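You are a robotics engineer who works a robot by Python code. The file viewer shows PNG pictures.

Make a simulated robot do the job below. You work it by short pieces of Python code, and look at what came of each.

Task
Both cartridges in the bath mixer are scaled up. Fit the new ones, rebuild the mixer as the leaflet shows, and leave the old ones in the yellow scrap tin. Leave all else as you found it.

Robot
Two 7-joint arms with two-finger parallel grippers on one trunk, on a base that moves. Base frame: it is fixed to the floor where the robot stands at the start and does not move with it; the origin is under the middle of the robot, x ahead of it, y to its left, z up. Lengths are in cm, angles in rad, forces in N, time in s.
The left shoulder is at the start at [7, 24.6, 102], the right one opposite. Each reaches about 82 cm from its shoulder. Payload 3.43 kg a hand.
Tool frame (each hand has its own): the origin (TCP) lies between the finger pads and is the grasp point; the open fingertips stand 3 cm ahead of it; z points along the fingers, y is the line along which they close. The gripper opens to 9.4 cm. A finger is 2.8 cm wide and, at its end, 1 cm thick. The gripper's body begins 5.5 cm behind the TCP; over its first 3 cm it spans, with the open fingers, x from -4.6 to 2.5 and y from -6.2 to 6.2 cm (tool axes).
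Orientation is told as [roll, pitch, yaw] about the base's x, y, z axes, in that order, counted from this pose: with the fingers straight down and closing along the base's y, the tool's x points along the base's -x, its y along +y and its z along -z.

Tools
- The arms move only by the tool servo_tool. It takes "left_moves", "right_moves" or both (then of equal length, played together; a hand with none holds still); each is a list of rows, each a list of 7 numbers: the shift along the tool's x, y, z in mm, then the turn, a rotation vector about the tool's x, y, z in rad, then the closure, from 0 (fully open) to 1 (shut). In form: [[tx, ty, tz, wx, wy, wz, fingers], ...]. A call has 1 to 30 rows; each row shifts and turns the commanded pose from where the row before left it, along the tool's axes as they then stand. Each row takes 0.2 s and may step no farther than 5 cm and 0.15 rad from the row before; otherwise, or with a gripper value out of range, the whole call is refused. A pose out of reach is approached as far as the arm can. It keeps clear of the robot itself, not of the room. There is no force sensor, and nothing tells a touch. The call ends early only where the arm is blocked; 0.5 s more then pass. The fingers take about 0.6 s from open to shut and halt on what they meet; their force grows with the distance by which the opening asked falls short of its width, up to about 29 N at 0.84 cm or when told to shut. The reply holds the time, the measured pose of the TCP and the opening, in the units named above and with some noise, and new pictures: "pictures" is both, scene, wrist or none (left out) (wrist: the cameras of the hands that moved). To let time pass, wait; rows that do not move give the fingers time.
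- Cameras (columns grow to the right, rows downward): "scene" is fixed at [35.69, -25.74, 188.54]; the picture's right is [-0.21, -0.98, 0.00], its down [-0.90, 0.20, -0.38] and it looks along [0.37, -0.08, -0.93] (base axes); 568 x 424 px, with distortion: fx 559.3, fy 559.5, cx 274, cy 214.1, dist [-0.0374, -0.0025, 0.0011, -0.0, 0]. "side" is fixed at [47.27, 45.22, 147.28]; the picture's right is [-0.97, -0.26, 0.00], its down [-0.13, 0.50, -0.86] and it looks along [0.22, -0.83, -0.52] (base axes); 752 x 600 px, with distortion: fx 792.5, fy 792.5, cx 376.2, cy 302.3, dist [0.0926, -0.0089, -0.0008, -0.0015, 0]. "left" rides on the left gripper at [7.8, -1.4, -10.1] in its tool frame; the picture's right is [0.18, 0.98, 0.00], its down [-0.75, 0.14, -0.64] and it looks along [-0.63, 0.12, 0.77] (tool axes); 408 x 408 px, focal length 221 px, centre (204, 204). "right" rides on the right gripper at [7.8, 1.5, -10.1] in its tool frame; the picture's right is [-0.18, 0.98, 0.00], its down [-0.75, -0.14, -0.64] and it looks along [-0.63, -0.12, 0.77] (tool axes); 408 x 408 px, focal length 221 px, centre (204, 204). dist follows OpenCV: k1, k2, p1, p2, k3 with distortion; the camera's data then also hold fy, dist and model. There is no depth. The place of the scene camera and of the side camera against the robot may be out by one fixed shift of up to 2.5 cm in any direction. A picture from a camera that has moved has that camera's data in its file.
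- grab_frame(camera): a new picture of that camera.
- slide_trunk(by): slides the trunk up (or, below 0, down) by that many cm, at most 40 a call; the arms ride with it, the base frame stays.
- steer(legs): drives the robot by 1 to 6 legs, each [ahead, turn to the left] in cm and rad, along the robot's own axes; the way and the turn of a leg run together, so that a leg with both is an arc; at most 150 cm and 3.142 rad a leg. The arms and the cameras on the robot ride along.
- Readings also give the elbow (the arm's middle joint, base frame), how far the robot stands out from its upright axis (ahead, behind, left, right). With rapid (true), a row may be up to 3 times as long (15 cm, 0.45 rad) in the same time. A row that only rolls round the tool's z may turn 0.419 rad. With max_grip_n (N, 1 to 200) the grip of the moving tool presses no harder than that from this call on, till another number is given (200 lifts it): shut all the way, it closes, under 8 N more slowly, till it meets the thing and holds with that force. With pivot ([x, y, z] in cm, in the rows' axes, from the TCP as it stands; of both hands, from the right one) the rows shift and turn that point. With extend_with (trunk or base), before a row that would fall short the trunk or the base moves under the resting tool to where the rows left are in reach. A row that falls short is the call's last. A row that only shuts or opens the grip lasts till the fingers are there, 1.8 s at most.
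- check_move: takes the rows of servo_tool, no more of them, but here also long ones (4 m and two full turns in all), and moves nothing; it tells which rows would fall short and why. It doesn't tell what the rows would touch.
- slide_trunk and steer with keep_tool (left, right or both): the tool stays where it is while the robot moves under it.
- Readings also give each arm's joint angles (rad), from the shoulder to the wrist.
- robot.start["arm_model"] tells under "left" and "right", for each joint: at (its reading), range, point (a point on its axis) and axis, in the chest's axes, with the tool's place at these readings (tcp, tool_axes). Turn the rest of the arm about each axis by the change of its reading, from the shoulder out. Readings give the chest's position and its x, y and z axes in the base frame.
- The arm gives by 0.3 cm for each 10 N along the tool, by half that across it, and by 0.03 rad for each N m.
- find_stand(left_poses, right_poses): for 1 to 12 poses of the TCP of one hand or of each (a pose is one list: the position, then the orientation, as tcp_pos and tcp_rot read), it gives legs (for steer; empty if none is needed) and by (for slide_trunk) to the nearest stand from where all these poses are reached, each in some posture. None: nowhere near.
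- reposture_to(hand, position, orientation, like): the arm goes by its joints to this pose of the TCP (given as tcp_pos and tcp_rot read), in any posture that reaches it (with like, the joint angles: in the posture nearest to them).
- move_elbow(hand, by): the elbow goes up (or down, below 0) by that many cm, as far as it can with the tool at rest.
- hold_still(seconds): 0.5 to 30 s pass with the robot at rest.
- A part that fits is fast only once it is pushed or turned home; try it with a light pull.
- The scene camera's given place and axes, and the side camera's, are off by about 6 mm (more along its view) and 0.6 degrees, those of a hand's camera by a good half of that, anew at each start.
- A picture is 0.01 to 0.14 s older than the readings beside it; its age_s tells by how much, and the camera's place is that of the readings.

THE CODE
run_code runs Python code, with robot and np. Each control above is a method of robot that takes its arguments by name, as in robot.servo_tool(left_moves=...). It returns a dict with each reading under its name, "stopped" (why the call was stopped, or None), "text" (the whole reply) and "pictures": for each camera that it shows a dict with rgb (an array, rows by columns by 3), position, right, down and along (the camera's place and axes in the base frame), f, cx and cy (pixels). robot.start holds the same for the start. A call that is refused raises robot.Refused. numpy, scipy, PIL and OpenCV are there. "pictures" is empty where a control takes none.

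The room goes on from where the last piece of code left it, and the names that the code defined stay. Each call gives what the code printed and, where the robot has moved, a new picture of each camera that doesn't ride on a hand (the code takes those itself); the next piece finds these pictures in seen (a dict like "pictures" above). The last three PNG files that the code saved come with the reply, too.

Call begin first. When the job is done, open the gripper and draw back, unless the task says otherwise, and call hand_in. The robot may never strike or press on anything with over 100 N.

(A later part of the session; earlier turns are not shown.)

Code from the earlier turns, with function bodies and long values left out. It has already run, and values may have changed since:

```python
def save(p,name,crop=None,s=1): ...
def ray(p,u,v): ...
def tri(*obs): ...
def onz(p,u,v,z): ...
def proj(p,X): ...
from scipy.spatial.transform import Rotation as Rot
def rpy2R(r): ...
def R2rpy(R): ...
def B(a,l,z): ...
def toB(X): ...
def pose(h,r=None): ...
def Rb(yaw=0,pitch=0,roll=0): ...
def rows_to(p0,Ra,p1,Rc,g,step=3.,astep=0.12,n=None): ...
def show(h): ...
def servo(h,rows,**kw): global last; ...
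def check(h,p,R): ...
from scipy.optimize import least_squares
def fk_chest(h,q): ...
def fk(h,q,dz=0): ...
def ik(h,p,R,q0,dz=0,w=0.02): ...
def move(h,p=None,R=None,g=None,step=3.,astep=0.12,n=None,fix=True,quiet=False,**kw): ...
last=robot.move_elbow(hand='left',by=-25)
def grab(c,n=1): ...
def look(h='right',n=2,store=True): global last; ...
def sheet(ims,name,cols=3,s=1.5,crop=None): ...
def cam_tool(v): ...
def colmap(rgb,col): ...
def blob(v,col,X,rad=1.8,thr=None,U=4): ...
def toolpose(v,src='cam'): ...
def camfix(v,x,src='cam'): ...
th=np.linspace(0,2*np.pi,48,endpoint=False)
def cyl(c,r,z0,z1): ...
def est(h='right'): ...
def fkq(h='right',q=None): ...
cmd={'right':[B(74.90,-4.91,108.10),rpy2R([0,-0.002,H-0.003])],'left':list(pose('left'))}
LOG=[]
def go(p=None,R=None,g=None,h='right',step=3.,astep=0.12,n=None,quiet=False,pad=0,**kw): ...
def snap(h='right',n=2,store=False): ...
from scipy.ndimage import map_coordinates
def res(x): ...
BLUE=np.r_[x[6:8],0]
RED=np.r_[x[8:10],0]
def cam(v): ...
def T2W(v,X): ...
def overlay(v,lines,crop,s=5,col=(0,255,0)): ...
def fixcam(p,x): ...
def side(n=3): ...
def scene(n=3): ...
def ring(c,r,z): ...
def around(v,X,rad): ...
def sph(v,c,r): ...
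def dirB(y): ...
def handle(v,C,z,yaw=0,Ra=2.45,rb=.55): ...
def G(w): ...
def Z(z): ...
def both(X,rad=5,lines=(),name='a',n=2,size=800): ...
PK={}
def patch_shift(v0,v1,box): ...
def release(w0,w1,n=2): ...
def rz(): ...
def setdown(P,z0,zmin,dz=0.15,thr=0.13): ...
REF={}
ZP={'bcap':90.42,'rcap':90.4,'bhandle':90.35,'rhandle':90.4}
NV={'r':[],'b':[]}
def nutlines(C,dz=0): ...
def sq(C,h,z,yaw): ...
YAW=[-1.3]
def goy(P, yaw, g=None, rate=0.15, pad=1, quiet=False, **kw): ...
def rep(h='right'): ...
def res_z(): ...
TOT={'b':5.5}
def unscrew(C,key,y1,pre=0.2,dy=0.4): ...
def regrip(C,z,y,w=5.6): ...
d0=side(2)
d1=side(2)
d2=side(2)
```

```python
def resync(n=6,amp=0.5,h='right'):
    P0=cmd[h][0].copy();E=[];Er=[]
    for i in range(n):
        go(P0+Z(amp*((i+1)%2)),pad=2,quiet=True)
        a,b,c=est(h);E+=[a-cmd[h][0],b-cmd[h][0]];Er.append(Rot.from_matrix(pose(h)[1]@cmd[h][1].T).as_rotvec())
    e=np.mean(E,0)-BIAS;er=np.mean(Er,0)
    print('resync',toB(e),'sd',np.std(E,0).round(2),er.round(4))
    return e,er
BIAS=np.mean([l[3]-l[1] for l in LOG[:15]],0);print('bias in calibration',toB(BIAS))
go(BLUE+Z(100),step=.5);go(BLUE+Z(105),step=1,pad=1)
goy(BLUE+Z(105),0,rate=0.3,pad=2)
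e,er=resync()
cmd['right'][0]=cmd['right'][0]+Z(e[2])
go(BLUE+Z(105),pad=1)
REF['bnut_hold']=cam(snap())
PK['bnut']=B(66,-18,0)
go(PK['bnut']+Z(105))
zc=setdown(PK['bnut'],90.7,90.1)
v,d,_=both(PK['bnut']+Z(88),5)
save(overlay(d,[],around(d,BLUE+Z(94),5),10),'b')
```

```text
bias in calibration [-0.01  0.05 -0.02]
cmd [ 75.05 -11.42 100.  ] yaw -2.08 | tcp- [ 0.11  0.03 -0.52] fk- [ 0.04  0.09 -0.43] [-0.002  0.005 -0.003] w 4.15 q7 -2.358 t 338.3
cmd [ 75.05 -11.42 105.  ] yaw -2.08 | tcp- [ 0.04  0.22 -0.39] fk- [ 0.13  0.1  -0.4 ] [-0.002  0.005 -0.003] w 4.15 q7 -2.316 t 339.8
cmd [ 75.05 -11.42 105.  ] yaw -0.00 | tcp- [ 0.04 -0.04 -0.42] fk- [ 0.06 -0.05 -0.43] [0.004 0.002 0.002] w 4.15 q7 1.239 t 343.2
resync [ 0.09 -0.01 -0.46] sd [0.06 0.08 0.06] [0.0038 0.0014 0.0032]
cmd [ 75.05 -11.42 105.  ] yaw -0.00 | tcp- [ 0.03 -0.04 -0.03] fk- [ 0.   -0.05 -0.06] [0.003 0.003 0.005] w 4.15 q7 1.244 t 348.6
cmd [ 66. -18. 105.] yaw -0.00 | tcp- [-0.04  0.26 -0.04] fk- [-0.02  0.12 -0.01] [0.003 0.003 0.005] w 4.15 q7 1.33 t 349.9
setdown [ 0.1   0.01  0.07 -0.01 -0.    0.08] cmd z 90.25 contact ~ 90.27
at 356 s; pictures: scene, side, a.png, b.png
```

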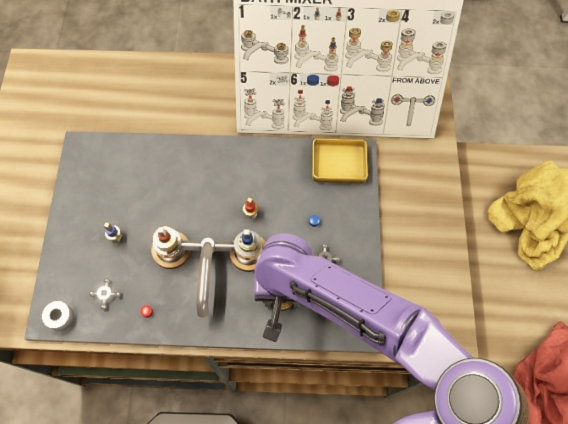

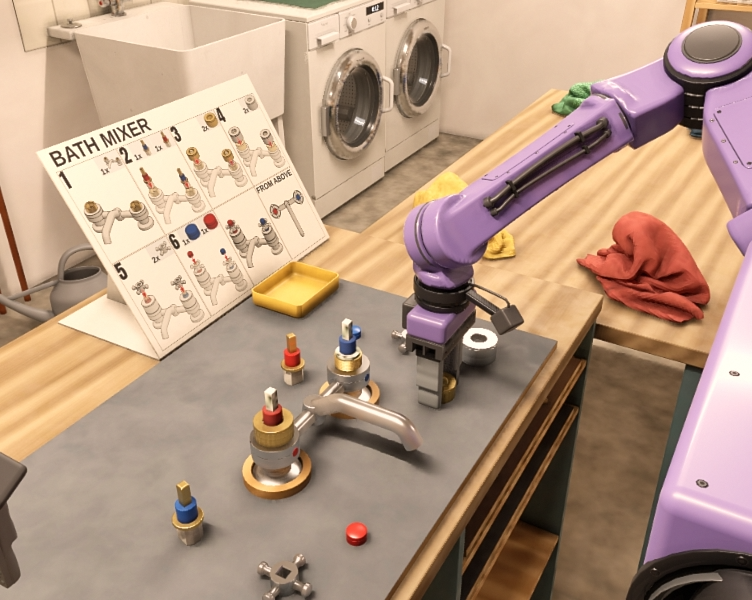

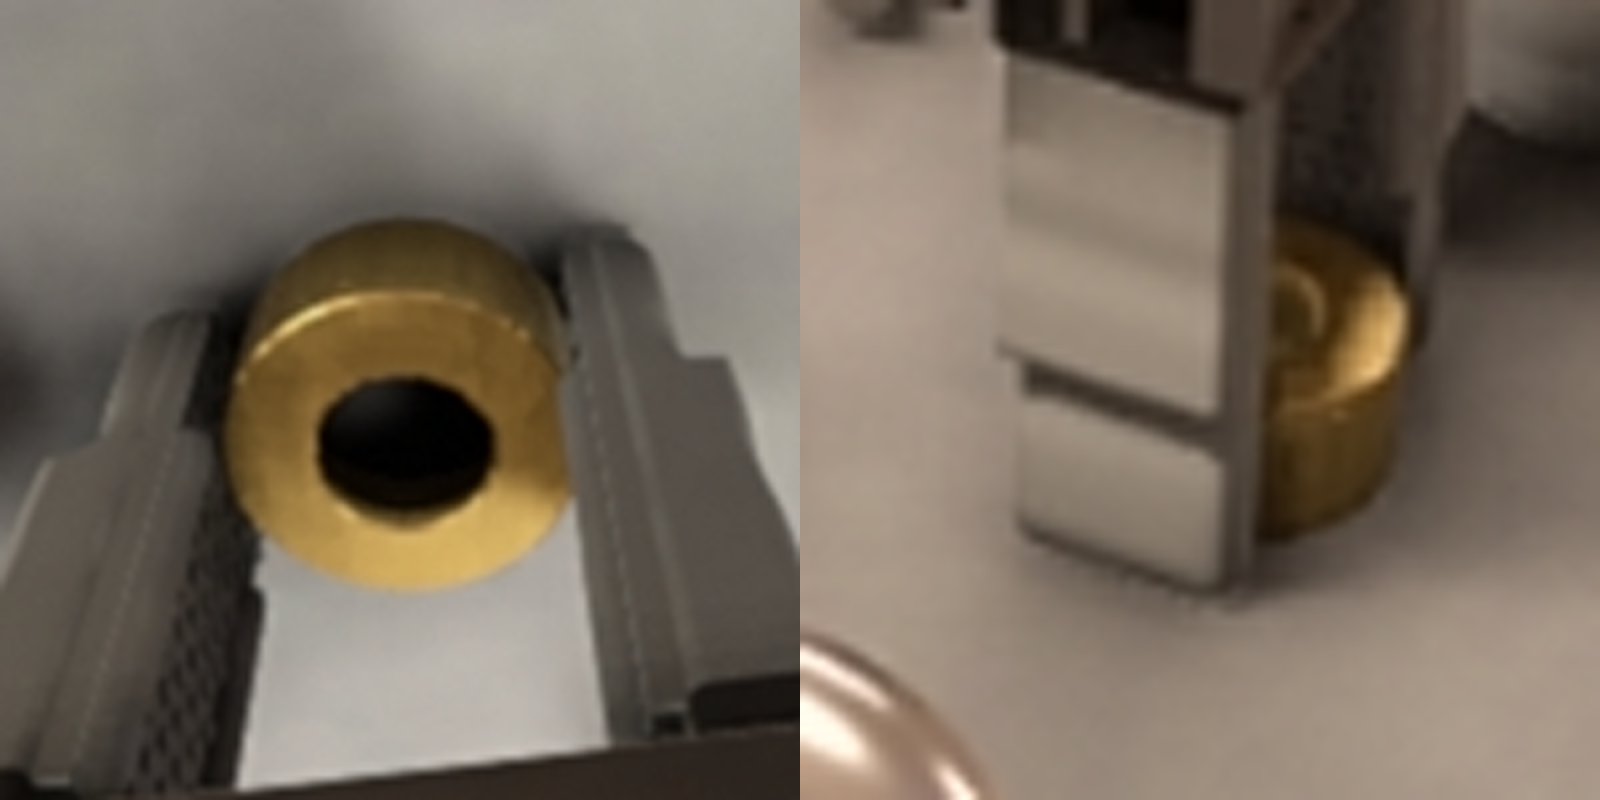

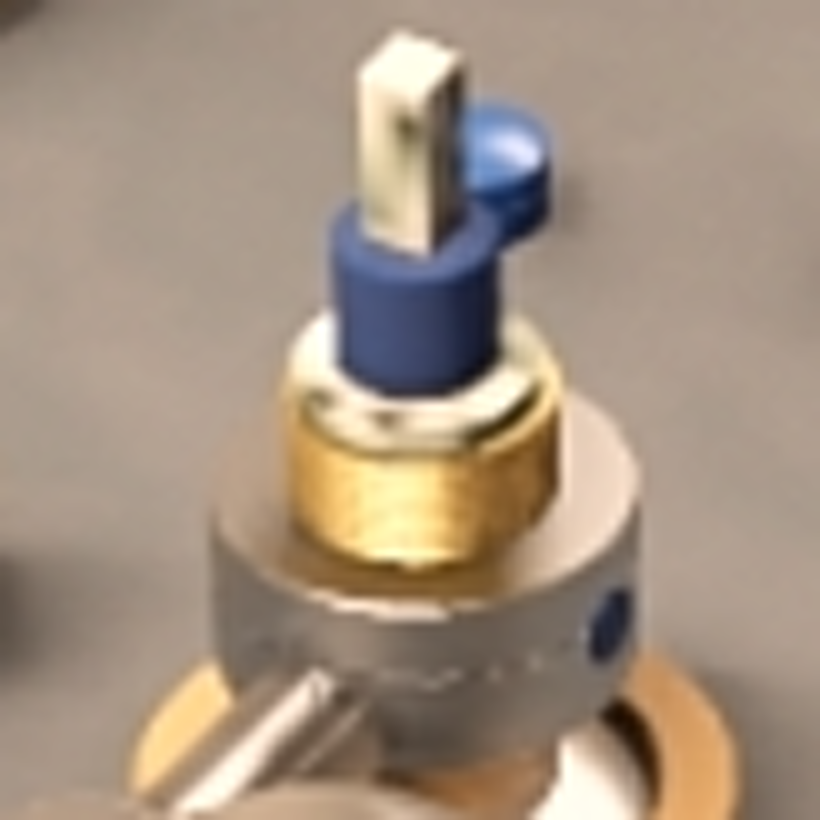

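```python
d0=side(2);go(PK['bnut']+Z(90.12),pad=2);d1=side(2);print(patch_shift(d0,d1,(412,290,470,380)))
go(PK['bnut']+Z(90.27),pad=1,quiet=True);ZP['bnut']=90.3
release(4.2,6)
go(PK['bnut']+Z(94),step=1,quiet=True);go(PK['bnut']+Z(105),quiet=True)
go(RED+Z(105),quiet=True);goy(RED+Z(105),-1.3,rate=0.3)
e,er=resync(4)
go(RED+Z(100),step=2,pad=2);v=cam(snap())
save(overlay(v,nutlines(RED),around(v,RED+Z(95.5),4),6),'a')
```

```text
cmd [ 66.   -18.    90.12] yaw -0.00 | tcp- [-0.11  0.21  0.21] fk- [0.02 0.04 0.18] [0.001 0.004 0.004] w 4.15 q7 1.295 t 356.4
[-0.11  0.12]
cmd [ 66.   -18.    90.27] yaw -0.00 | tcp- [-0.09  0.21  0.04] fk- [-0.03  0.05  0.02] [0.003 0.002 0.004] w 5.95 q7 1.295 t 358.5
cmd [ 75.11   3.58 105.  ] yaw -1.30 | tcp- [ 0.06 -0.1   0.04] fk- [ 0.02 -0.01  0.01] [ 0.005  0.002 -0.002] w 5.95 q7 2.416 t 365.0
resync [ 0.01  0.02 -0.03] sd [0.09 0.08 0.03] [ 0.004   0.0011 -0.0015]
cmd [ 75.11   3.58 100.  ] yaw -1.30 | tcp- [ 0.08  0.24 -0.09] fk- [ 0.1   0.11 -0.1 ] [ 0.004  0.003 -0.002] w 5.95 q7 2.381 t 369.0
at 369 s; pictures: scene, side, a.png
```

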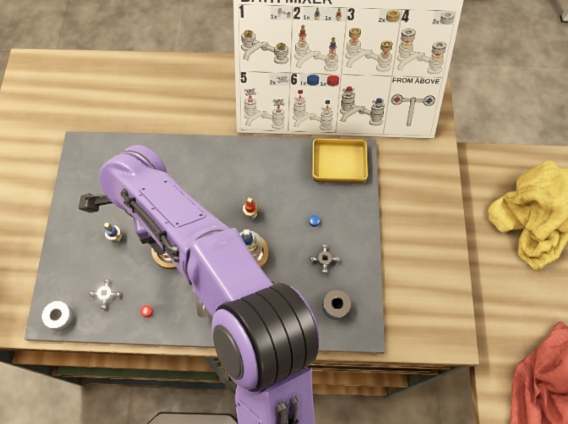

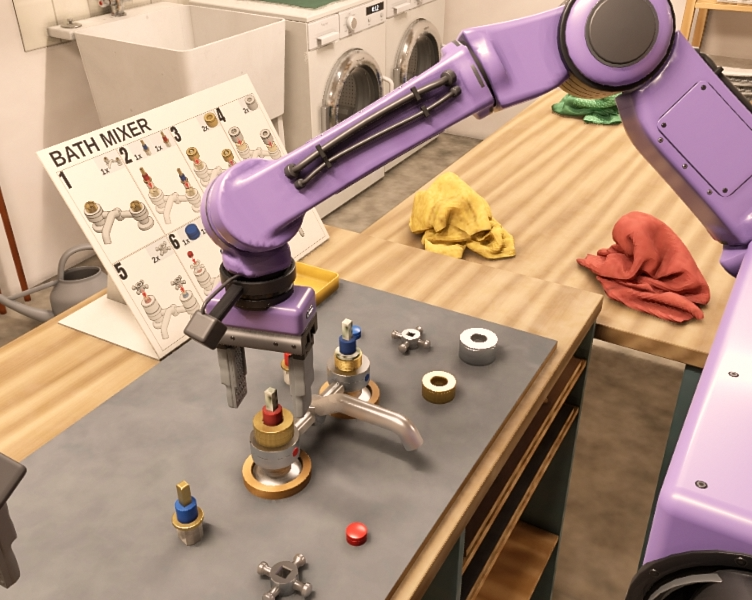

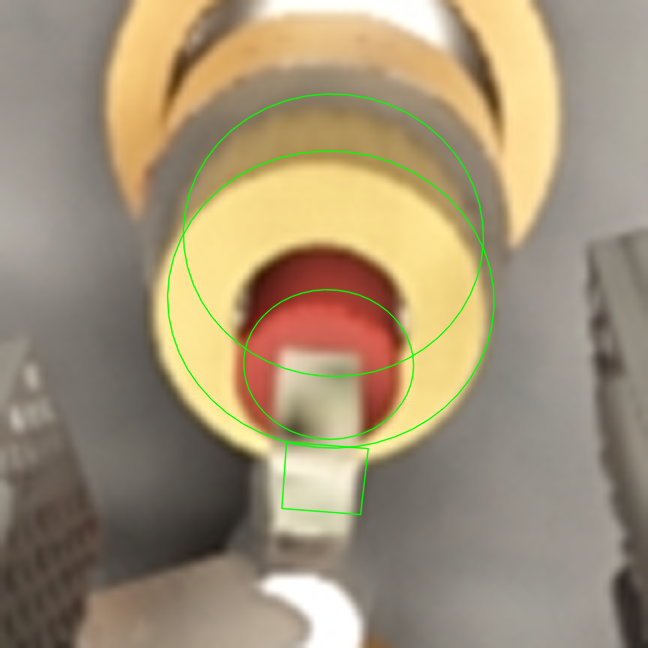

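```python
from scipy.ndimage import gaussian_filter
def edges(v,P3,rng=3.0,closed=True,wts=(1,1,1)):
    uv=proj(v,P3);t=np.roll(uv,-1,0)-np.roll(uv,1,0);t/=np.linalg.norm(t,axis=1)[:,None];nrm=np.c_[t[:,1],-t[:,0]]
    s=np.arange(-rng,rng+.01,0.1);img=v['rgb'].astype(float)
    pp=uv[:,None,:]+s[None,:,None]*nrm[:,None,:]
    prof=np.stack([map_coordinates(gaussian_filter(img[...,c],0.6),[pp[...,1],pp[...,0]],order=3)*wts[c] for c in range(3)],-1)
    g=np.linalg.norm(np.gradient(prof,0.1,axis=1),axis=2);k=g.argmax(1)
    ok=(k>0)&(k<len(s)-1)
    return uv+s[k][:,None]*nrm,nrm,g.max(1)*ok
def fitrings(vs,C,rings,fitz=False,rng=3.0,iters=3,fitr=False):
    # rings: (r,z,a0,a1): arc in degrees from the side that faces the camera
    x=np.zeros(3+len(rings))
    for it in range(iters):
        E=[]
        for v in vs:
            dd=v['position']-C;a=np.arctan2(dd[1],dd[0]);ang=np.abs((np.degrees(th-a)+180)%360-180)
            for j,(r,z,a0,a1) in enumerate(rings):
                e,nr,g=edges(v,ring(C+x[:3],r+x[3+j],z+x[2]),rng if it==0 else 1.5);m=(ang>=a0)&(ang<=a1)&(g>4)
                E.append((v,j,m,e,nr,np.sqrt(np.minimum(g,25)/25)))
        def f(x):
            o=[(((proj(v,ring(C+x[:3],rings[j][0]+x[3+j],rings[j][1]+x[2]))-e)*nr).sum(1)*w)[m] for v,j,m,e,nr,w in E]
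            return np.r_[np.concatenate(o),x[2]*(1 if fitz else 1000),x[3:]*(1 if fitr else 1000)]
        s=least_squares(f,x,loss='cauchy',f_scale=0.3);x=s.x
    return x,np.median(np.abs(s.fun)),len(s.fun)
NUT=[(2.05,95.0,0,150),(1.0,96.4,60,140)]
for k,C in(('r',RED),('b',BLUE)):
    x,m,n=fitrings(NV[k],C,NUT,fitr=True);print(k,toB(x[:3]),x[3:].round(3),round(m,2),n)
    for v in NV[k]:
        x,m,n=fitrings([v],C,NUT);print('   ',toB(x[:3]),round(m,2),n)
last=robot.hold_still(seconds=1);rep();v1=cam(snap())
goy(RED+Z(100),1.84,rate=0.3,pad=5);v2=cam(snap())
goy(RED+Z(100),-1.3,rate=0.3,pad=5);v3=cam(snap())
for v in(v1,v2,v3):
    x,m,n=fitrings([v],RED,NUT);print('   ',toB(x[:3]),round(m,2),n)
```

```text
r [-0.02  0.01 -0.  ] [ 0.04 -0.04] 0.3 170
    [-0.03  0.04  0.  ] 0.28 62
    [-0.06 -0.03  0.  ] 0.41 59
    [ 0.06 -0.07 -0.  ] 0.18 63
b [-0.04  0.    0.  ] [ 0.035 -0.031] 0.31 221
    [-0.09  0.08  0.  ] 0.29 64
    [-0.06 -0.04 -0.  ] 0.29 56
    [ 0.02 -0.05  0.  ] 0.3 60
    [-0.04  0.03  0.  ] 0.21 64
cmd [ 75.11   3.58 100.  ] yaw -1.30 | tcp- [ 0.07  0.22 -0.05] fk- [ 0.1   0.11 -0.1 ] [ 0.005  0.002 -0.002] w 5.95 q7 2.381 t 370.0
cmd [ 75.11   3.58 100.  ] yaw 1.84 | tcp- [0.2  0.1  0.08] fk- [ 0.12 -0.05  0.05] [ 0.003  0.006 -0.001] w 5.95 q7 -0.199 t 373.3
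cmd [ 75.11   3.58 100.  ] yaw -1.30 | tcp- [ 0.21  0.27 -0.05] fk- [ 0.12  0.04 -0.02] [ 0.002  0.001 -0.001] w 5.95 q7 2.389 t 376.6
    [-0.11 -0.16  0.  ] 0.2 64
    [-0.07 -0.06  0.  ] 0.4 59
    [-0.14 -0.08  0.  ] 0.2 64
at 377 s; pictures: scene, side
```

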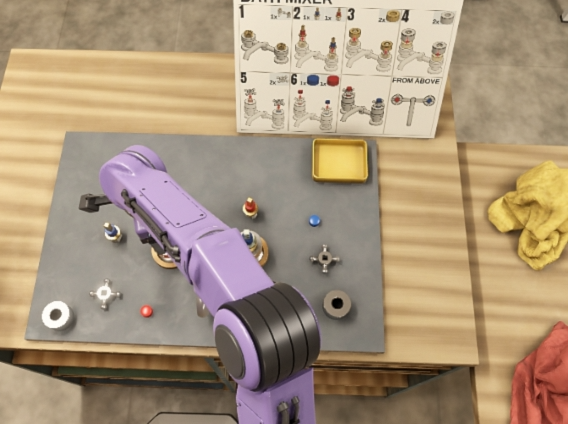

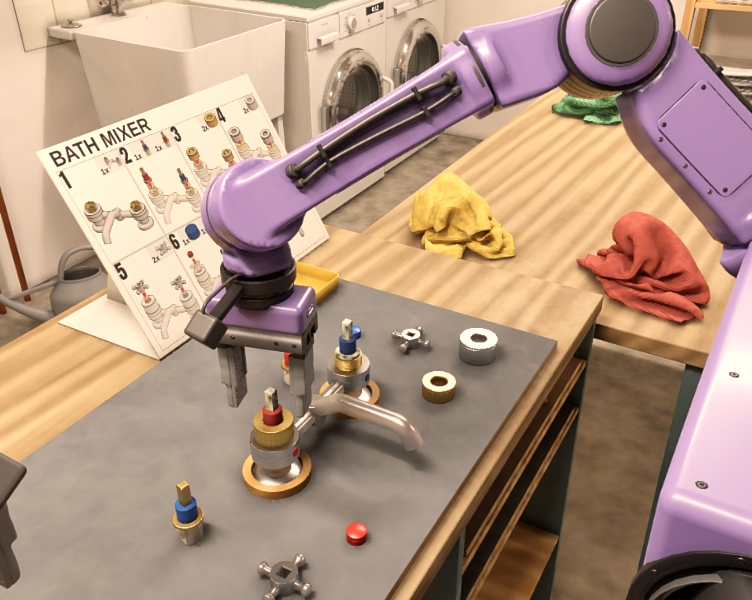

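```python
def fixcmd(e=np.zeros(3),er=np.zeros(3)):
    cmd['right']=[cmd['right'][0]+e,Rot.from_rotvec(er).as_matrix()@cmd['right'][1]]
fixcmd(B(0.10,0.09,0),B(0.003,0.002,0))
go(RED+Z(100),Rb(-1.3),pad=3)
v=cam(snap());x,m,n=fitrings([v],RED,NUT);print('   ',toB(x[:3]),round(m,2),n)
TOT['r']=0
go(RED+Z(96.6),step=1,pad=3)
go(g=1,pad=2)
for y in(-1.2,-1.1,-0.9,-0.6):
    goy(RED+Z(96.6),y,rate=0.1,pad=2)
TOT['r']=0.7
def stroke(C,key,y1,sign=1,pre=0.0,dy=1.1,rate=0.14):
    z0=cmd['right'][0][2];y0=YAW[0]
    while abs(YAW[0]-y1)>1e-6:
        y=YAW[0]+np.clip(y1-YAW[0],-dy,dy);zn=z0+(y-y0)*0.15/6.283
        TOT[key]+=y-YAW[0]
        goy(C+Z(zn+pre),y,rate=rate,pad=1,quiet=True)
        pm,Rm=pose('right');e=Rot.from_matrix(Rm@cmd['right'][1].T).as_rotvec()
        print('tot %.2f yaw %.2f z %.2f'%(TOT[key],y,pm[2]),toB(pm-cmd['right'][0]),e.round(3),last['right_gripper_width'],last['right_joint angles'][6])
stroke(RED,'r',4.2)
for k in(1,2):
    regrip(RED,96.6+0.13*k,-1.3);stroke(RED,'r',4.2)
v,d,_=both(RED+Z(94.5),5)
```

```text
cmd [ 75.11   3.58 100.  ] yaw -1.30 | tcp- [-0.07 -0.09 -0.03] fk- [-0.04 -0.04  0.09] [ 0.002  0.001 -0.001] w 5.95 q7 2.389 t 377.8
    [-0.03  0.04  0.  ] 0.2 63
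cmd [75.11  3.58 96.6 ] yaw -1.30 | tcp- [-0.1   0.01 -0.08] fk- [-0.13  0.07  0.03] [ 0.002  0.001 -0.001] w 5.95 q7 2.379 t 379.2
cmd [75.11  3.58 96.6 ] yaw -1.30 | tcp- [-0.06  0.02 -0.08] fk- [-0.05  0.04  0.07] [ 0.002  0.001 -0.001] w 4.04 q7 2.377 t 380.2
cmd [75.11  3.58 96.6 ] yaw -1.20 | tcp- [-0.06  0.02 -0.08] fk- [-0.03  0.05 -0.15] [-0.001  0.002 -0.008] w 4.04 q7 2.302 t 381.1
cmd [75.11  3.58 96.6 ] yaw -1.10 | tcp- [-0.07  0.01 -0.08] fk- [-0.02  0.04  0.07] [ 0.003  0.001 -0.001] w 4.04 q7 2.215 t 382.0
cmd [75.11  3.58 96.6 ] yaw -0.90 | tcp- [-0.08  0.01 -0.08] fk- [-0.04  0.    0.01] [-0.     0.004 -0.005] w 4.04 q7 2.068 t 383.0
cmd [75.11  3.58 96.6 ] yaw -0.60 | tcp- [-0.08 -0.   -0.07] fk- [-0.05 -0.    0.  ] [-0.001  0.001 -0.001] w 4.04 q7 1.834 t 384.4
tot 1.80 yaw 0.50 z 96.69 [-0.06 -0.09  0.06] [-0.002 -0.    -0.002] 4.04 0.918
tot 2.90 yaw 1.60 z 96.71 [-0.03 -0.11  0.06] [-0.001 -0.001 -0.004] 4.04 -0.024
tot 4.00 yaw 2.70 z 96.67 [ 0.03  0.02 -0.01] [-0.001 -0.002 -0.001] 4.04 -1.005
tot 5.10 yaw 3.80 z 96.69 [ 0.03  0.06 -0.02] [ 0.001 -0.001 -0.001] 4.04 -1.993
tot 5.50 yaw 4.20 z 96.82 [0.02 0.14 0.11] [ 0.004  0.001 -0.001] 4.04 -2.356
cmd [75.11  3.58 96.73] yaw -1.30 | tcp- [-0.07  0.09 -0.17] fk- [-0.09  0.01 -0.17] [-0.002 -0.004 -0.002] w 5.62 q7 2.379 t 399.1
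cmd [75.11  3.58 96.73] yaw -1.30 | tcp- [-0.07  0.06 -0.17] fk- [-0.09  0.01 -0.17] [-0.    -0.003  0.   ] w 4.15 q7 2.377 t 400.1
tot 6.60 yaw -0.20 z 96.59 [-0.07  0.05 -0.17] [ 0.001 -0.002 -0.001] 4.15 1.499
tot 7.70 yaw 0.90 z 96.65 [-0.04 -0.   -0.13] [ 0.002  0.001 -0.002] 4.15 0.586
tot 8.80 yaw 2.00 z 96.67 [-0.04 -0.   -0.14] [-0.001  0.002  0.001] 4.15 -0.374
tot 9.90 yaw 3.10 z 96.70 [-0.05  0.01 -0.14] [-0.002 -0.003  0.005] 4.15 -1.358
tot 11.00 yaw 4.20 z 96.70 [-0.11  0.07 -0.16] [ 0.001 -0.004 -0.002] 4.15 -2.349
cmd [75.11  3.58 96.86] yaw -1.30 | tcp- [-0.02  0.08 -0.22] fk- [-0.    0.01 -0.21] [-0.002  0.003 -0.003] w 5.64 q7 2.381 t 416.0
cmd [75.11  3.58 96.86] yaw -1.30 | tcp- [-0.04  0.04 -0.23] fk- [-0.04 -0.02 -0.28] [-0.002  0.003 -0.001] w 4.03 q7 2.381 t 417.0
tot 12.10 yaw -0.20 z 96.66 [-0.05  0.06 -0.23] [-0.004  0.001 -0.004] 4.03 1.517
tot 13.20 yaw 0.90 z 96.68 [-0.05  0.08 -0.23] [-0.003  0.     0.   ] 4.03 0.586
tot 14.30 yaw 2.00 z 96.70 [-0.08  0.11 -0.24] [ 0.002 -0.004 -0.003] 4.03 -0.374
tot 15.40 yaw 3.10 z 96.73 [-0.09  0.1  -0.24] [ 0.003  0.001 -0.001] 4.03 -1.354
tot 16.50 yaw 4.20 z 96.75 [-0.07  0.07 -0.24] [0.003 0.001 0.   ] 4.03 -2.344
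at 427 s; pictures: scene, side, a.png
```

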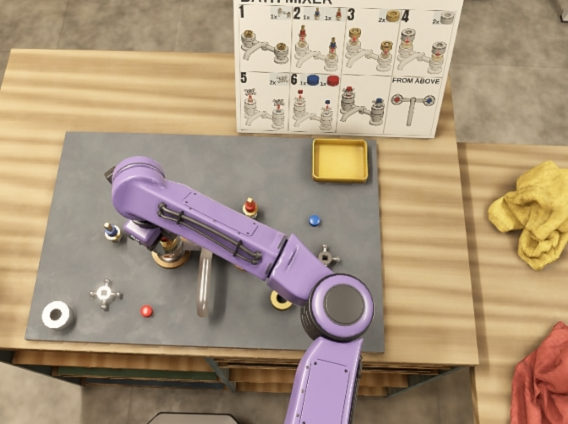

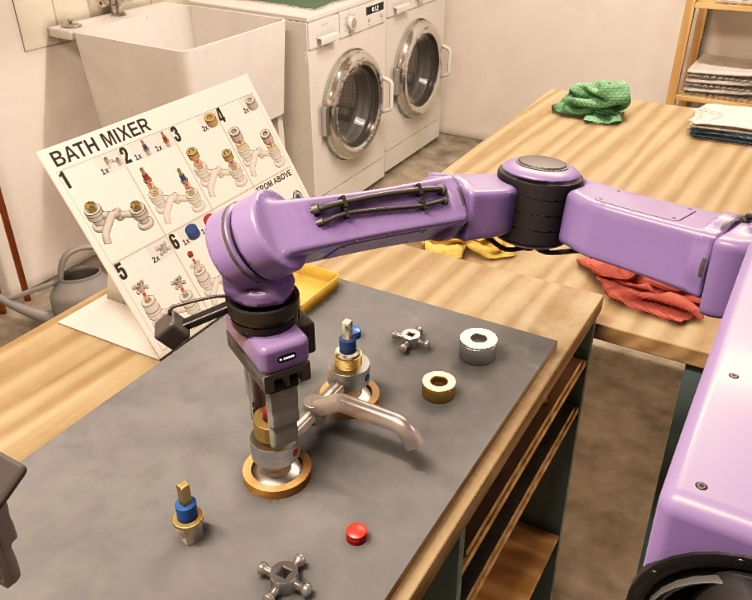

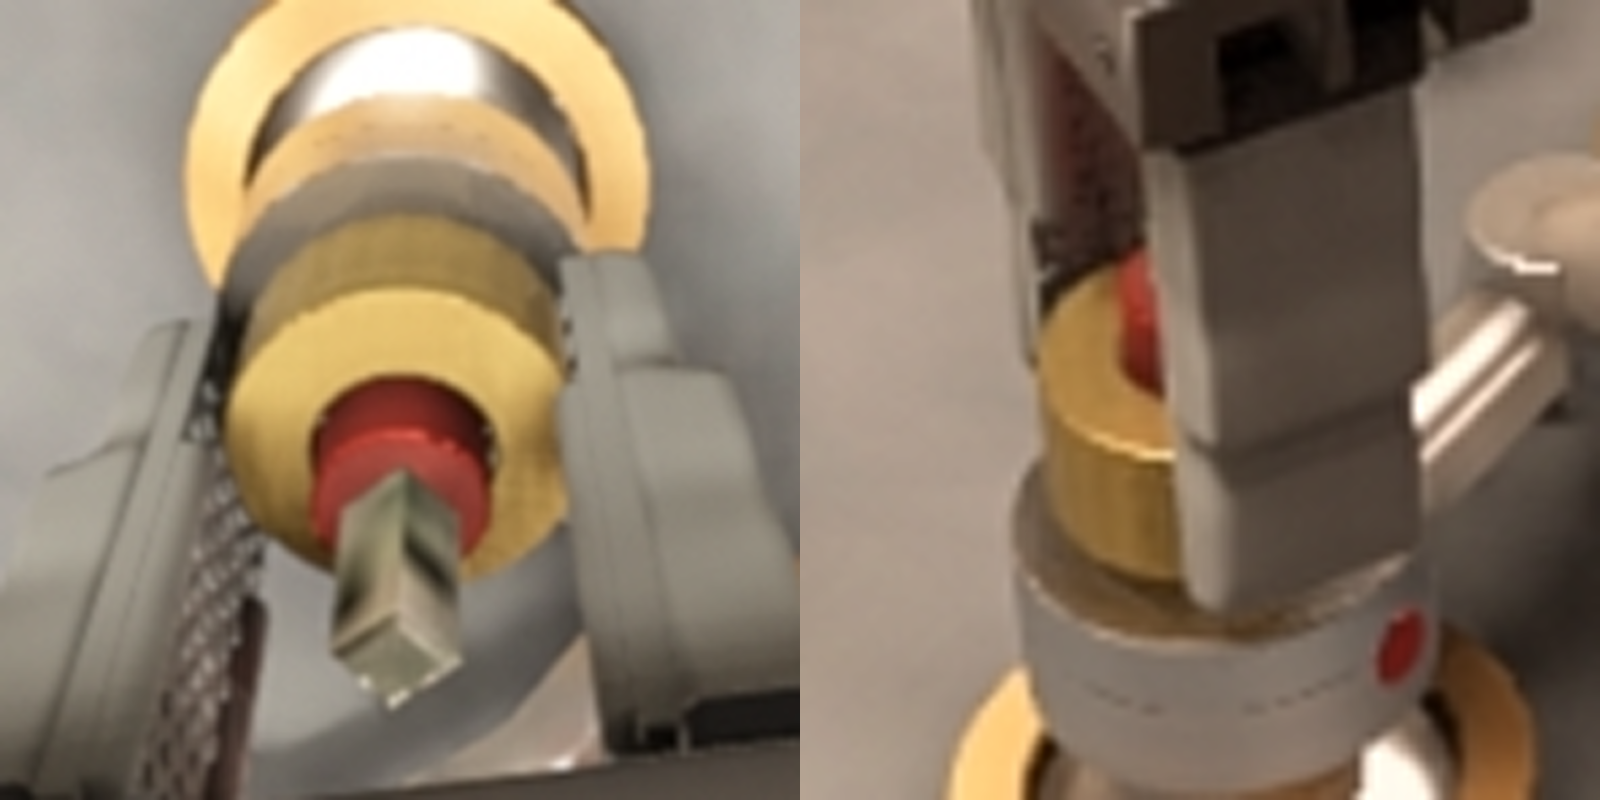

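```python
fixcmd(Z(-0.24))
regrip(RED,96.9,-1.3);stroke(RED,'r',2.3,pre=0.1,dy=0.6)
d0=side(2)
go(cmd['right'][0]+Z(0.3),pad=2)
d1=side(2);print(patch_shift(d0,d1,(235,325,310,390)))
v,d,_=both(RED+Z(94.5),5)
```

```text
cmd [75.11  3.58 96.9 ] yaw -1.30 | tcp- [ 0.06  0.13 -0.2 ] fk- [-0.04  0.03 -0.18] [-0.003  0.001 -0.004] w 5.62 q7 2.4 t 433.0
cmd [75.11  3.58 96.9 ] yaw -1.30 | tcp- [ 0.08  0.1  -0.2 ] fk- [-0.02  0.01 -0.16] [-0.003  0.003 -0.004] w 4.15 q7 2.4 t 434.4
tot 17.10 yaw -0.70 z 96.71 [ 0.03  0.11 -0.3 ] [-0.004  0.001 -0.003] 4.15 1.929
tot 17.70 yaw -0.10 z 96.74 [ 0.11  0.09 -0.29] [-0.002 -0.002 -0.003] 4.15 1.436
tot 18.30 yaw 0.50 z 96.70 [ 0.15  0.07 -0.34] [-0.001 -0.003 -0.003] 4.15 0.932
tot 18.90 yaw 1.10 z 96.71 [ 0.14  0.08 -0.35] [-0.001 -0.001 -0.002] 4.15 0.426
tot 19.50 yaw 1.70 z 96.85 [ 0.09  0.13 -0.22] [0.    0.001 0.003] 4.15 -0.098
tot 20.10 yaw 2.30 z 97.02 [-0.06 -0.08 -0.07] [0.    0.001 0.001] 4.15 -0.637
cmd [75.11  3.58 97.39] yaw 2.30 | tcp- [-0.09 -0.02 -0.28] fk- [-0.12  0.02 -0.32] [-0.001  0.    -0.   ] w 4.15 q7 -0.634 t 444.1
[ 0.2  -1.41]
at 444 s; pictures: scene, side, a.png
```

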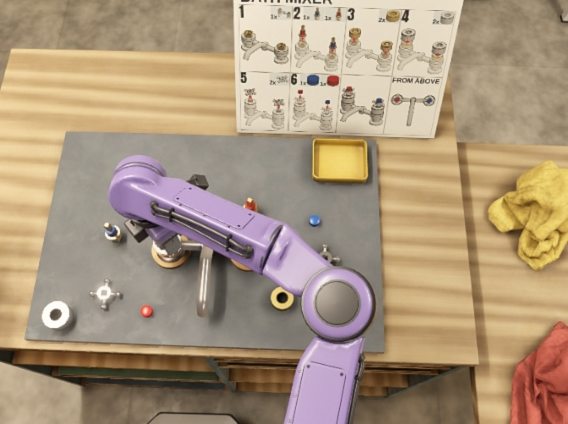

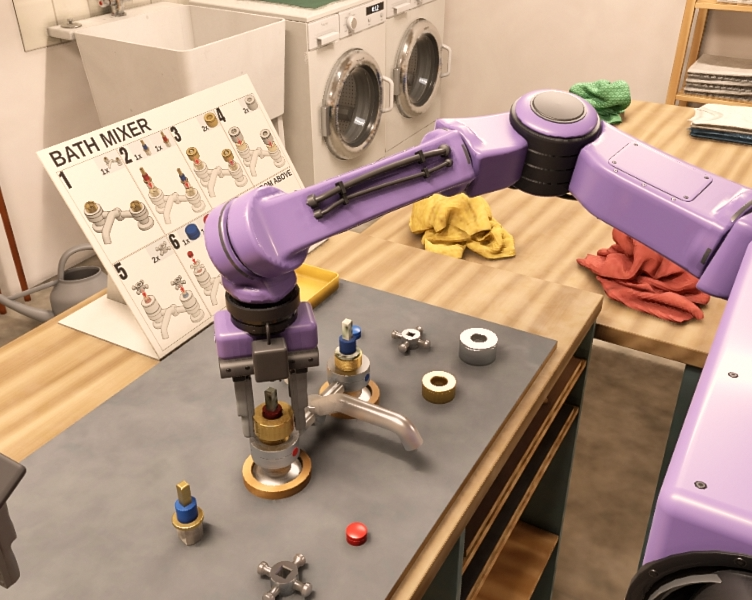

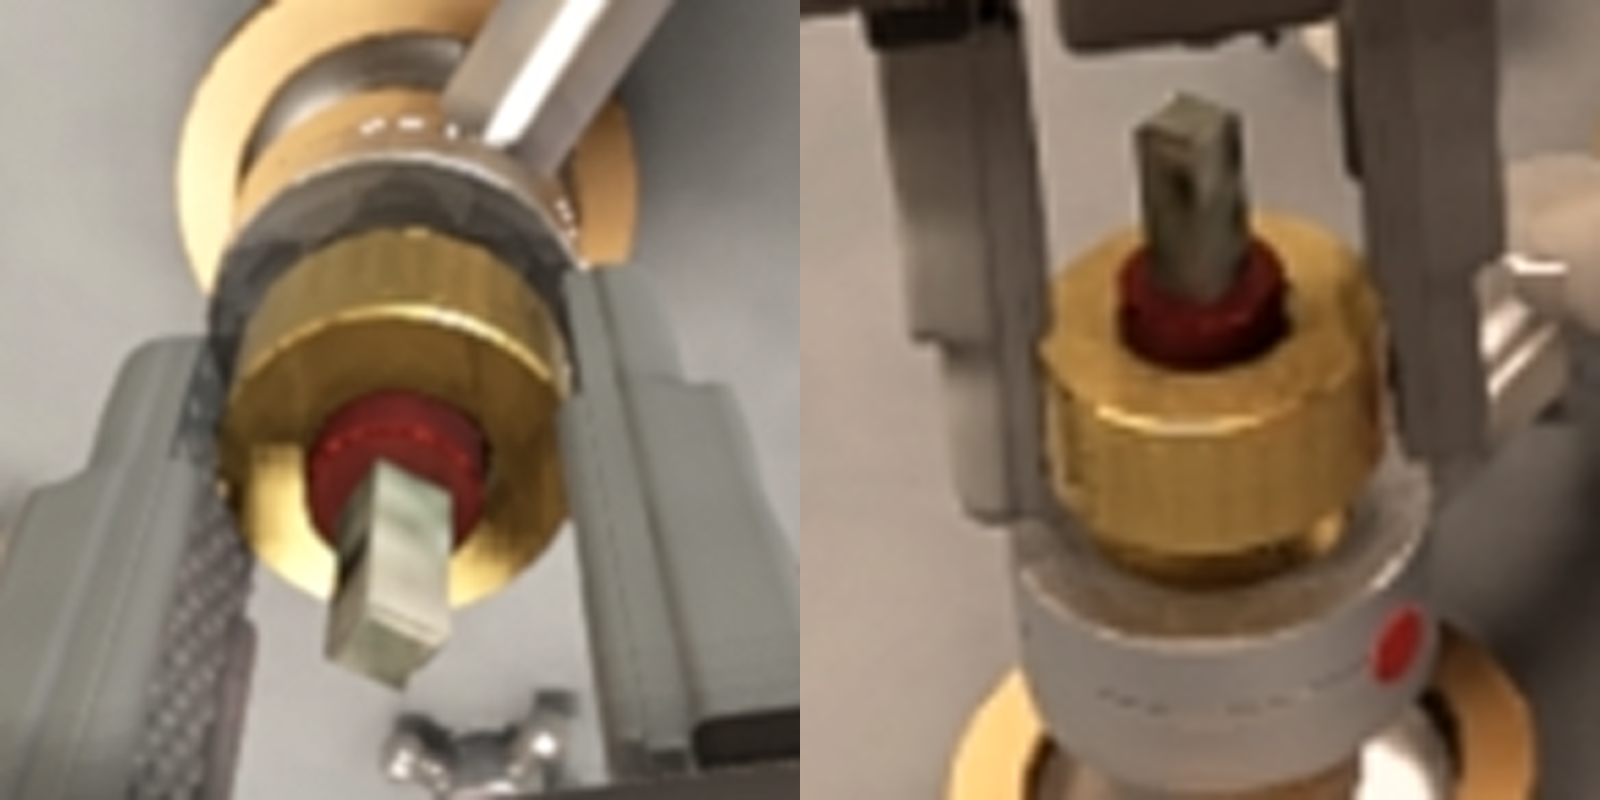

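```python
go(RED+Z(100),step=.5);go(RED+Z(105),step=1,pad=1)
goy(RED+Z(105),1.57,rate=0.3,pad=2)
e,er=resync();fixcmd(e,er)
go(RED+Z(105),Rb(1.57),pad=1)
REF['rnut_hold']=cam(snap())
PK['rnut']=B(84.5,-2,0)
print(check('right',PK['rnut']+Z(90.3),Rb(1.57)))
go(PK['rnut']+Z(105))
zc=setdown(PK['rnut'],90.6,90.1)
v,d,_=both(PK['rnut']+Z(88),5)
```

```text
cmd [ 75.11   3.58 100.  ] yaw 2.30 | tcp- [-0.    0.05 -0.07] fk- [-0.01 -0.11 -0.07] [-0.001  0.    -0.   ] w 4.15 q7 -0.614 t 445.9
cmd [ 75.11   3.58 105.  ] yaw 2.30 | tcp- [-0.18 -0.02 -0.27] fk- [-0.1  -0.14 -0.18] [-0.001  0.    -0.   ] w 4.15 q7 -0.592 t 448.3
cmd [ 75.11   3.58 105.  ] yaw 1.57 | tcp- [-0.08  0.13 -0.25] fk- [-0.07 -0.05 -0.24] [0.001 0.003 0.003] w 4.15 q7 0.012 t 449.5
resync [-0.    0.01 -0.14] sd [0.06 0.06 0.08] [0.0009 0.0013 0.0052]
cmd [ 75.11   3.58 105.  ] yaw 1.57 | tcp- [-0.02  0.11  0.01] fk- [-0.04 -0.06 -0.03] [ 0.     0.002 -0.004] w 4.15 q7 0.023 t 454.3
every row is in reach
cmd [ 84.5  -2.  105. ] yaw 1.57 | tcp- [-0.05  0.06 -0.14] fk- [-0.14 -0.02  0.06] [ 0.001  0.002 -0.002] w 4.15 q7 -0.232 t 455.7
setdown [-0.07 -0.11  0.02  0.12] cmd z 90.45 contact ~ 90.66
at 460 s; pictures: scene, side, a.png
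```

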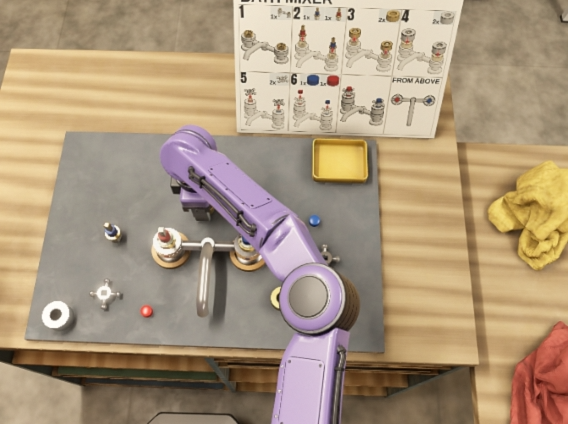

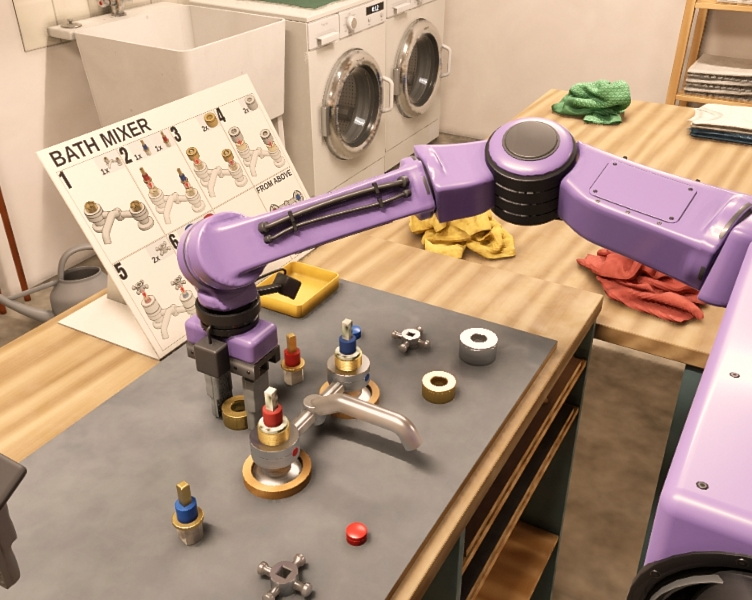

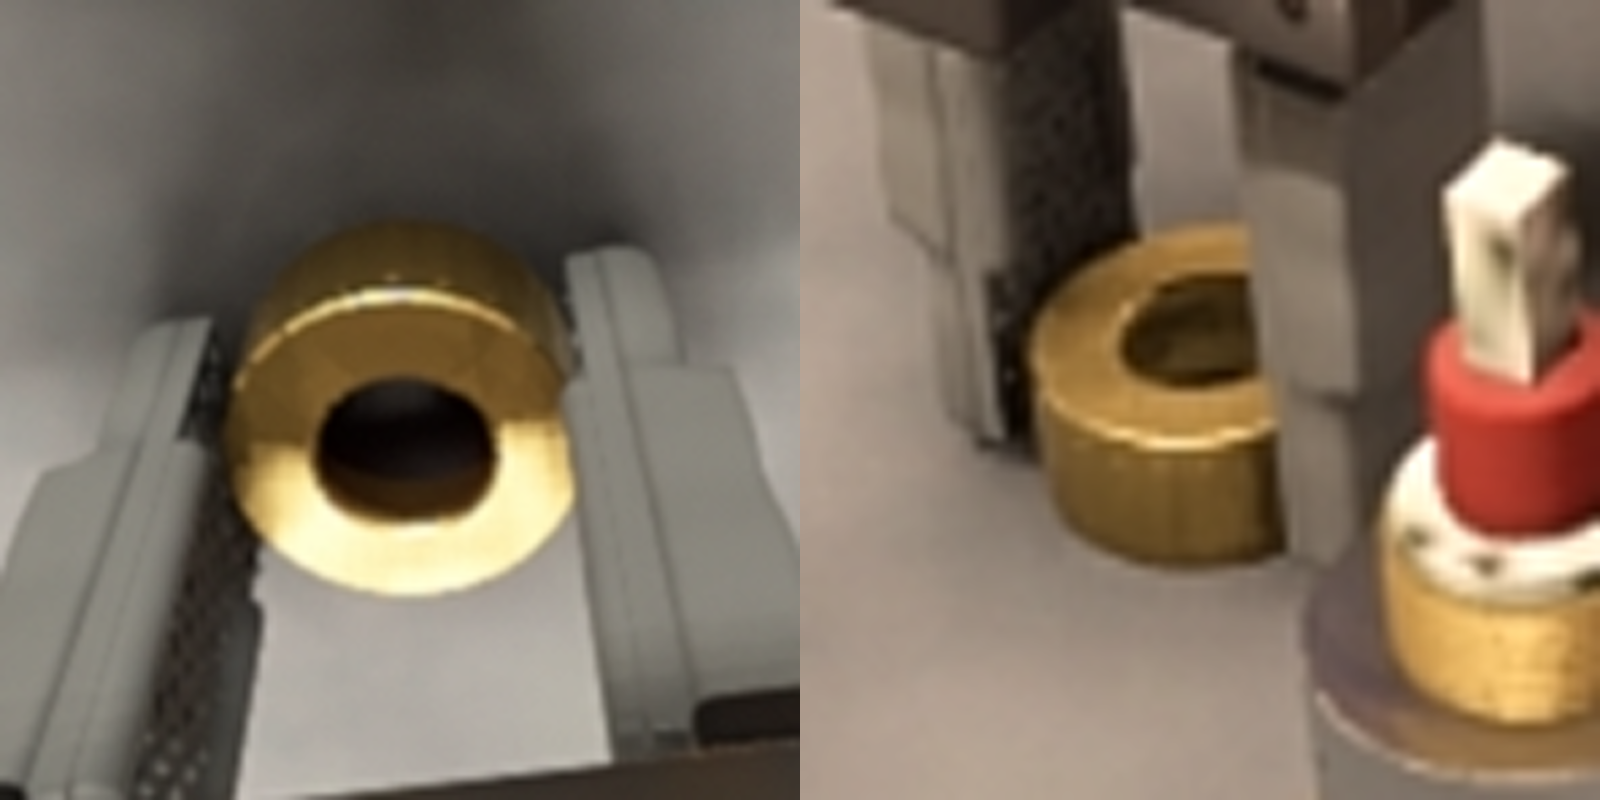

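```python
ZP['rnut']=90.52
go(PK['rnut']+Z(90.52),pad=1,quiet=True);release(4.2,5.6)
go(PK['rnut']+Z(94),step=1,quiet=True);go(PK['rnut']+Z(105),quiet=True)
go(BLUE+Z(105),Rb(0),quiet=True);YAW[0]=0
e,er=resync(4)
go(BLUE+Z(99.7),step=1.5,pad=4);v=cam(snap());REF['b_old']=v
CART=[(2.55,93.0,0,80),(1.5,94.55,0,110),(0.96,96.4,60,140)]
x,m,n=fitrings([v],BLUE,CART,fitr=True);print(toB(x[:3]),x[3:].round(2),m,n)
L=[ring(BLUE,r,z) for r,z,_,_ in CART]+[sq(BLUE,.42,98.7,0)]
v,d,_=both(BLUE+Z(95.5),4.5,lines=L)
```

```text
cmd [84.5  -2.   90.52] yaw 1.57 | tcp- [-0.12 -0.01 -0.04] fk- [-0.11 -0.13 -0.01] [ 0.     0.001 -0.003] w 5.64 q7 -0.325 t 461.9
resync [-0.16  0.02 -0.01] sd [0.08 0.07 0.08] [-0.0017  0.0015 -0.007 ]
cmd [ 75.05 -11.42  99.7 ] yaw 0.00 | tcp- [-0.07  0.1   0.  ] fk- [-0.07 -0.03  0.02] [-0.002  0.001 -0.007] w 5.64 q7 1.194 t 472.4
[ 0.1  -0.01  0.  ] [ 0.02 -0.04  0.03] 0.20690168033773043 73
at 472 s; pictures: scene, side, a.png
```

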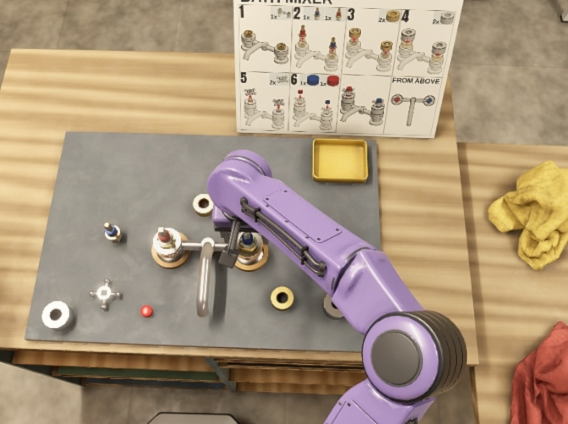

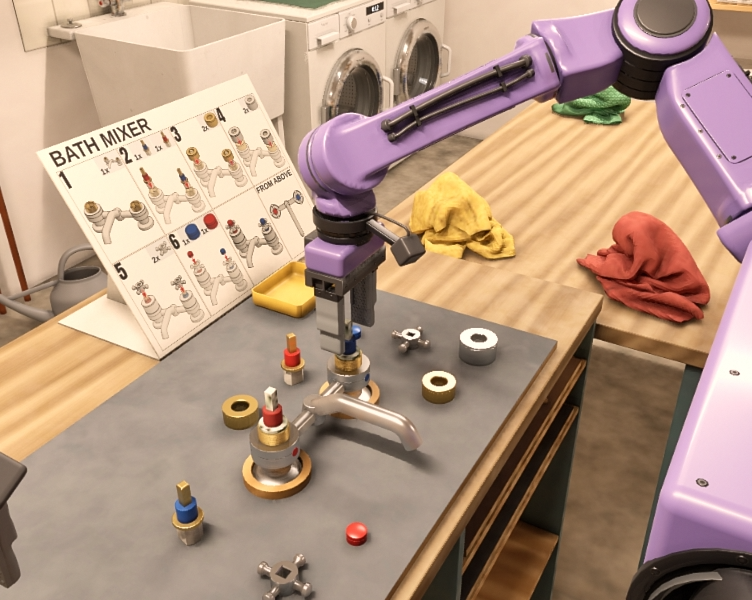

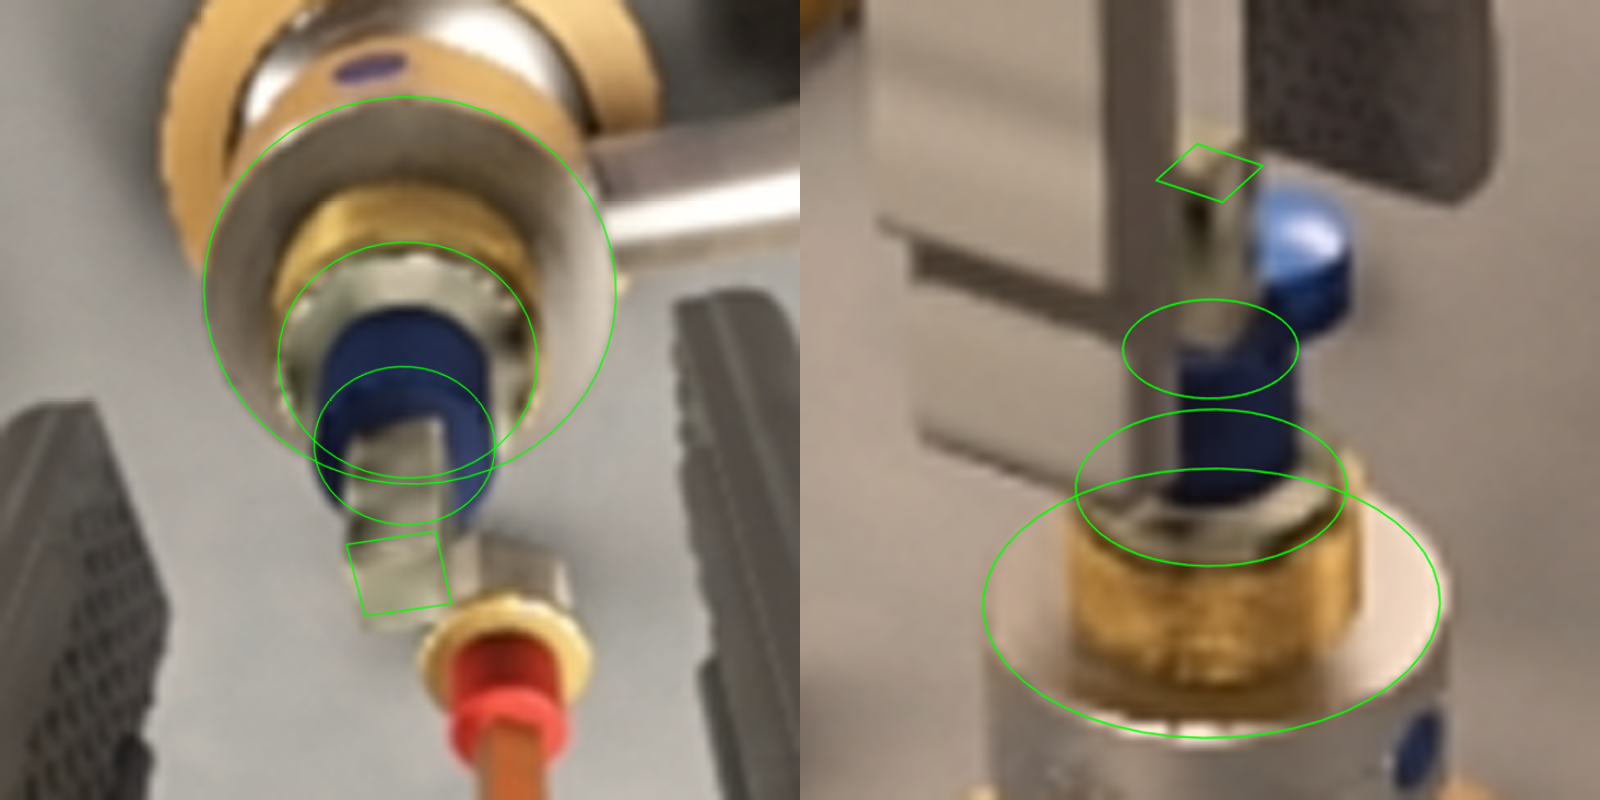

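```python
fixcmd(B(-0.11,0,0),B(-0.001,0.001,-0.005))
go(BLUE+Z(99.7),Rb(0),g=G(3),pad=3)
go(g=1,pad=2)
REF['b_old_grip']=cam(snap())
for dz in(0.25,0.5,1.0):
    go(BLUE+Z(99.7+dz),pad=2)
    if rz()<-0.45: break
v,d,_=both(BLUE+Z(95.5),5)
```

```text
cmd [ 75.05 -11.42  99.7 ] yaw 0.00 | tcp- [-0.05  0.12 -0.01] fk- [-0.1   0.06 -0.02] [-0.002  0.001 -0.007] w 2.98 q7 1.192 t 473.3
cmd [ 75.05 -11.42  99.7 ] yaw 0.00 | tcp- [-0.05  0.13 -0.02] fk- [-0.03  0.04  0.02] [-0.002  0.001 -0.007] w 0.81 q7 1.192 t 474.3
cmd [ 75.05 -11.42  99.95] yaw 0.00 | tcp- [-0.03  0.09  0.04] fk- [-0.09  0.07 -0.  ] [-0.002  0.002 -0.007] w 0.81 q7 1.192 t 475.0
cmd [ 75.05 -11.42 100.2 ] yaw 0.00 | tcp- [-0.04  0.18 -0.05] fk- [-0.06 -0.03  0.07] [-0.002  0.002 -0.007] w 0.81 q7 1.19 t 475.8
cmd [ 75.05 -11.42 100.7 ] yaw 0.00 | tcp- [-0.15  0.02 -0.15] fk- [-0.02 -0.06  0.01] [-0.002  0.002 -0.007] w 0.81 q7 1.192 t 476.4
at 476 s; pictures: scene, side, a.png
```

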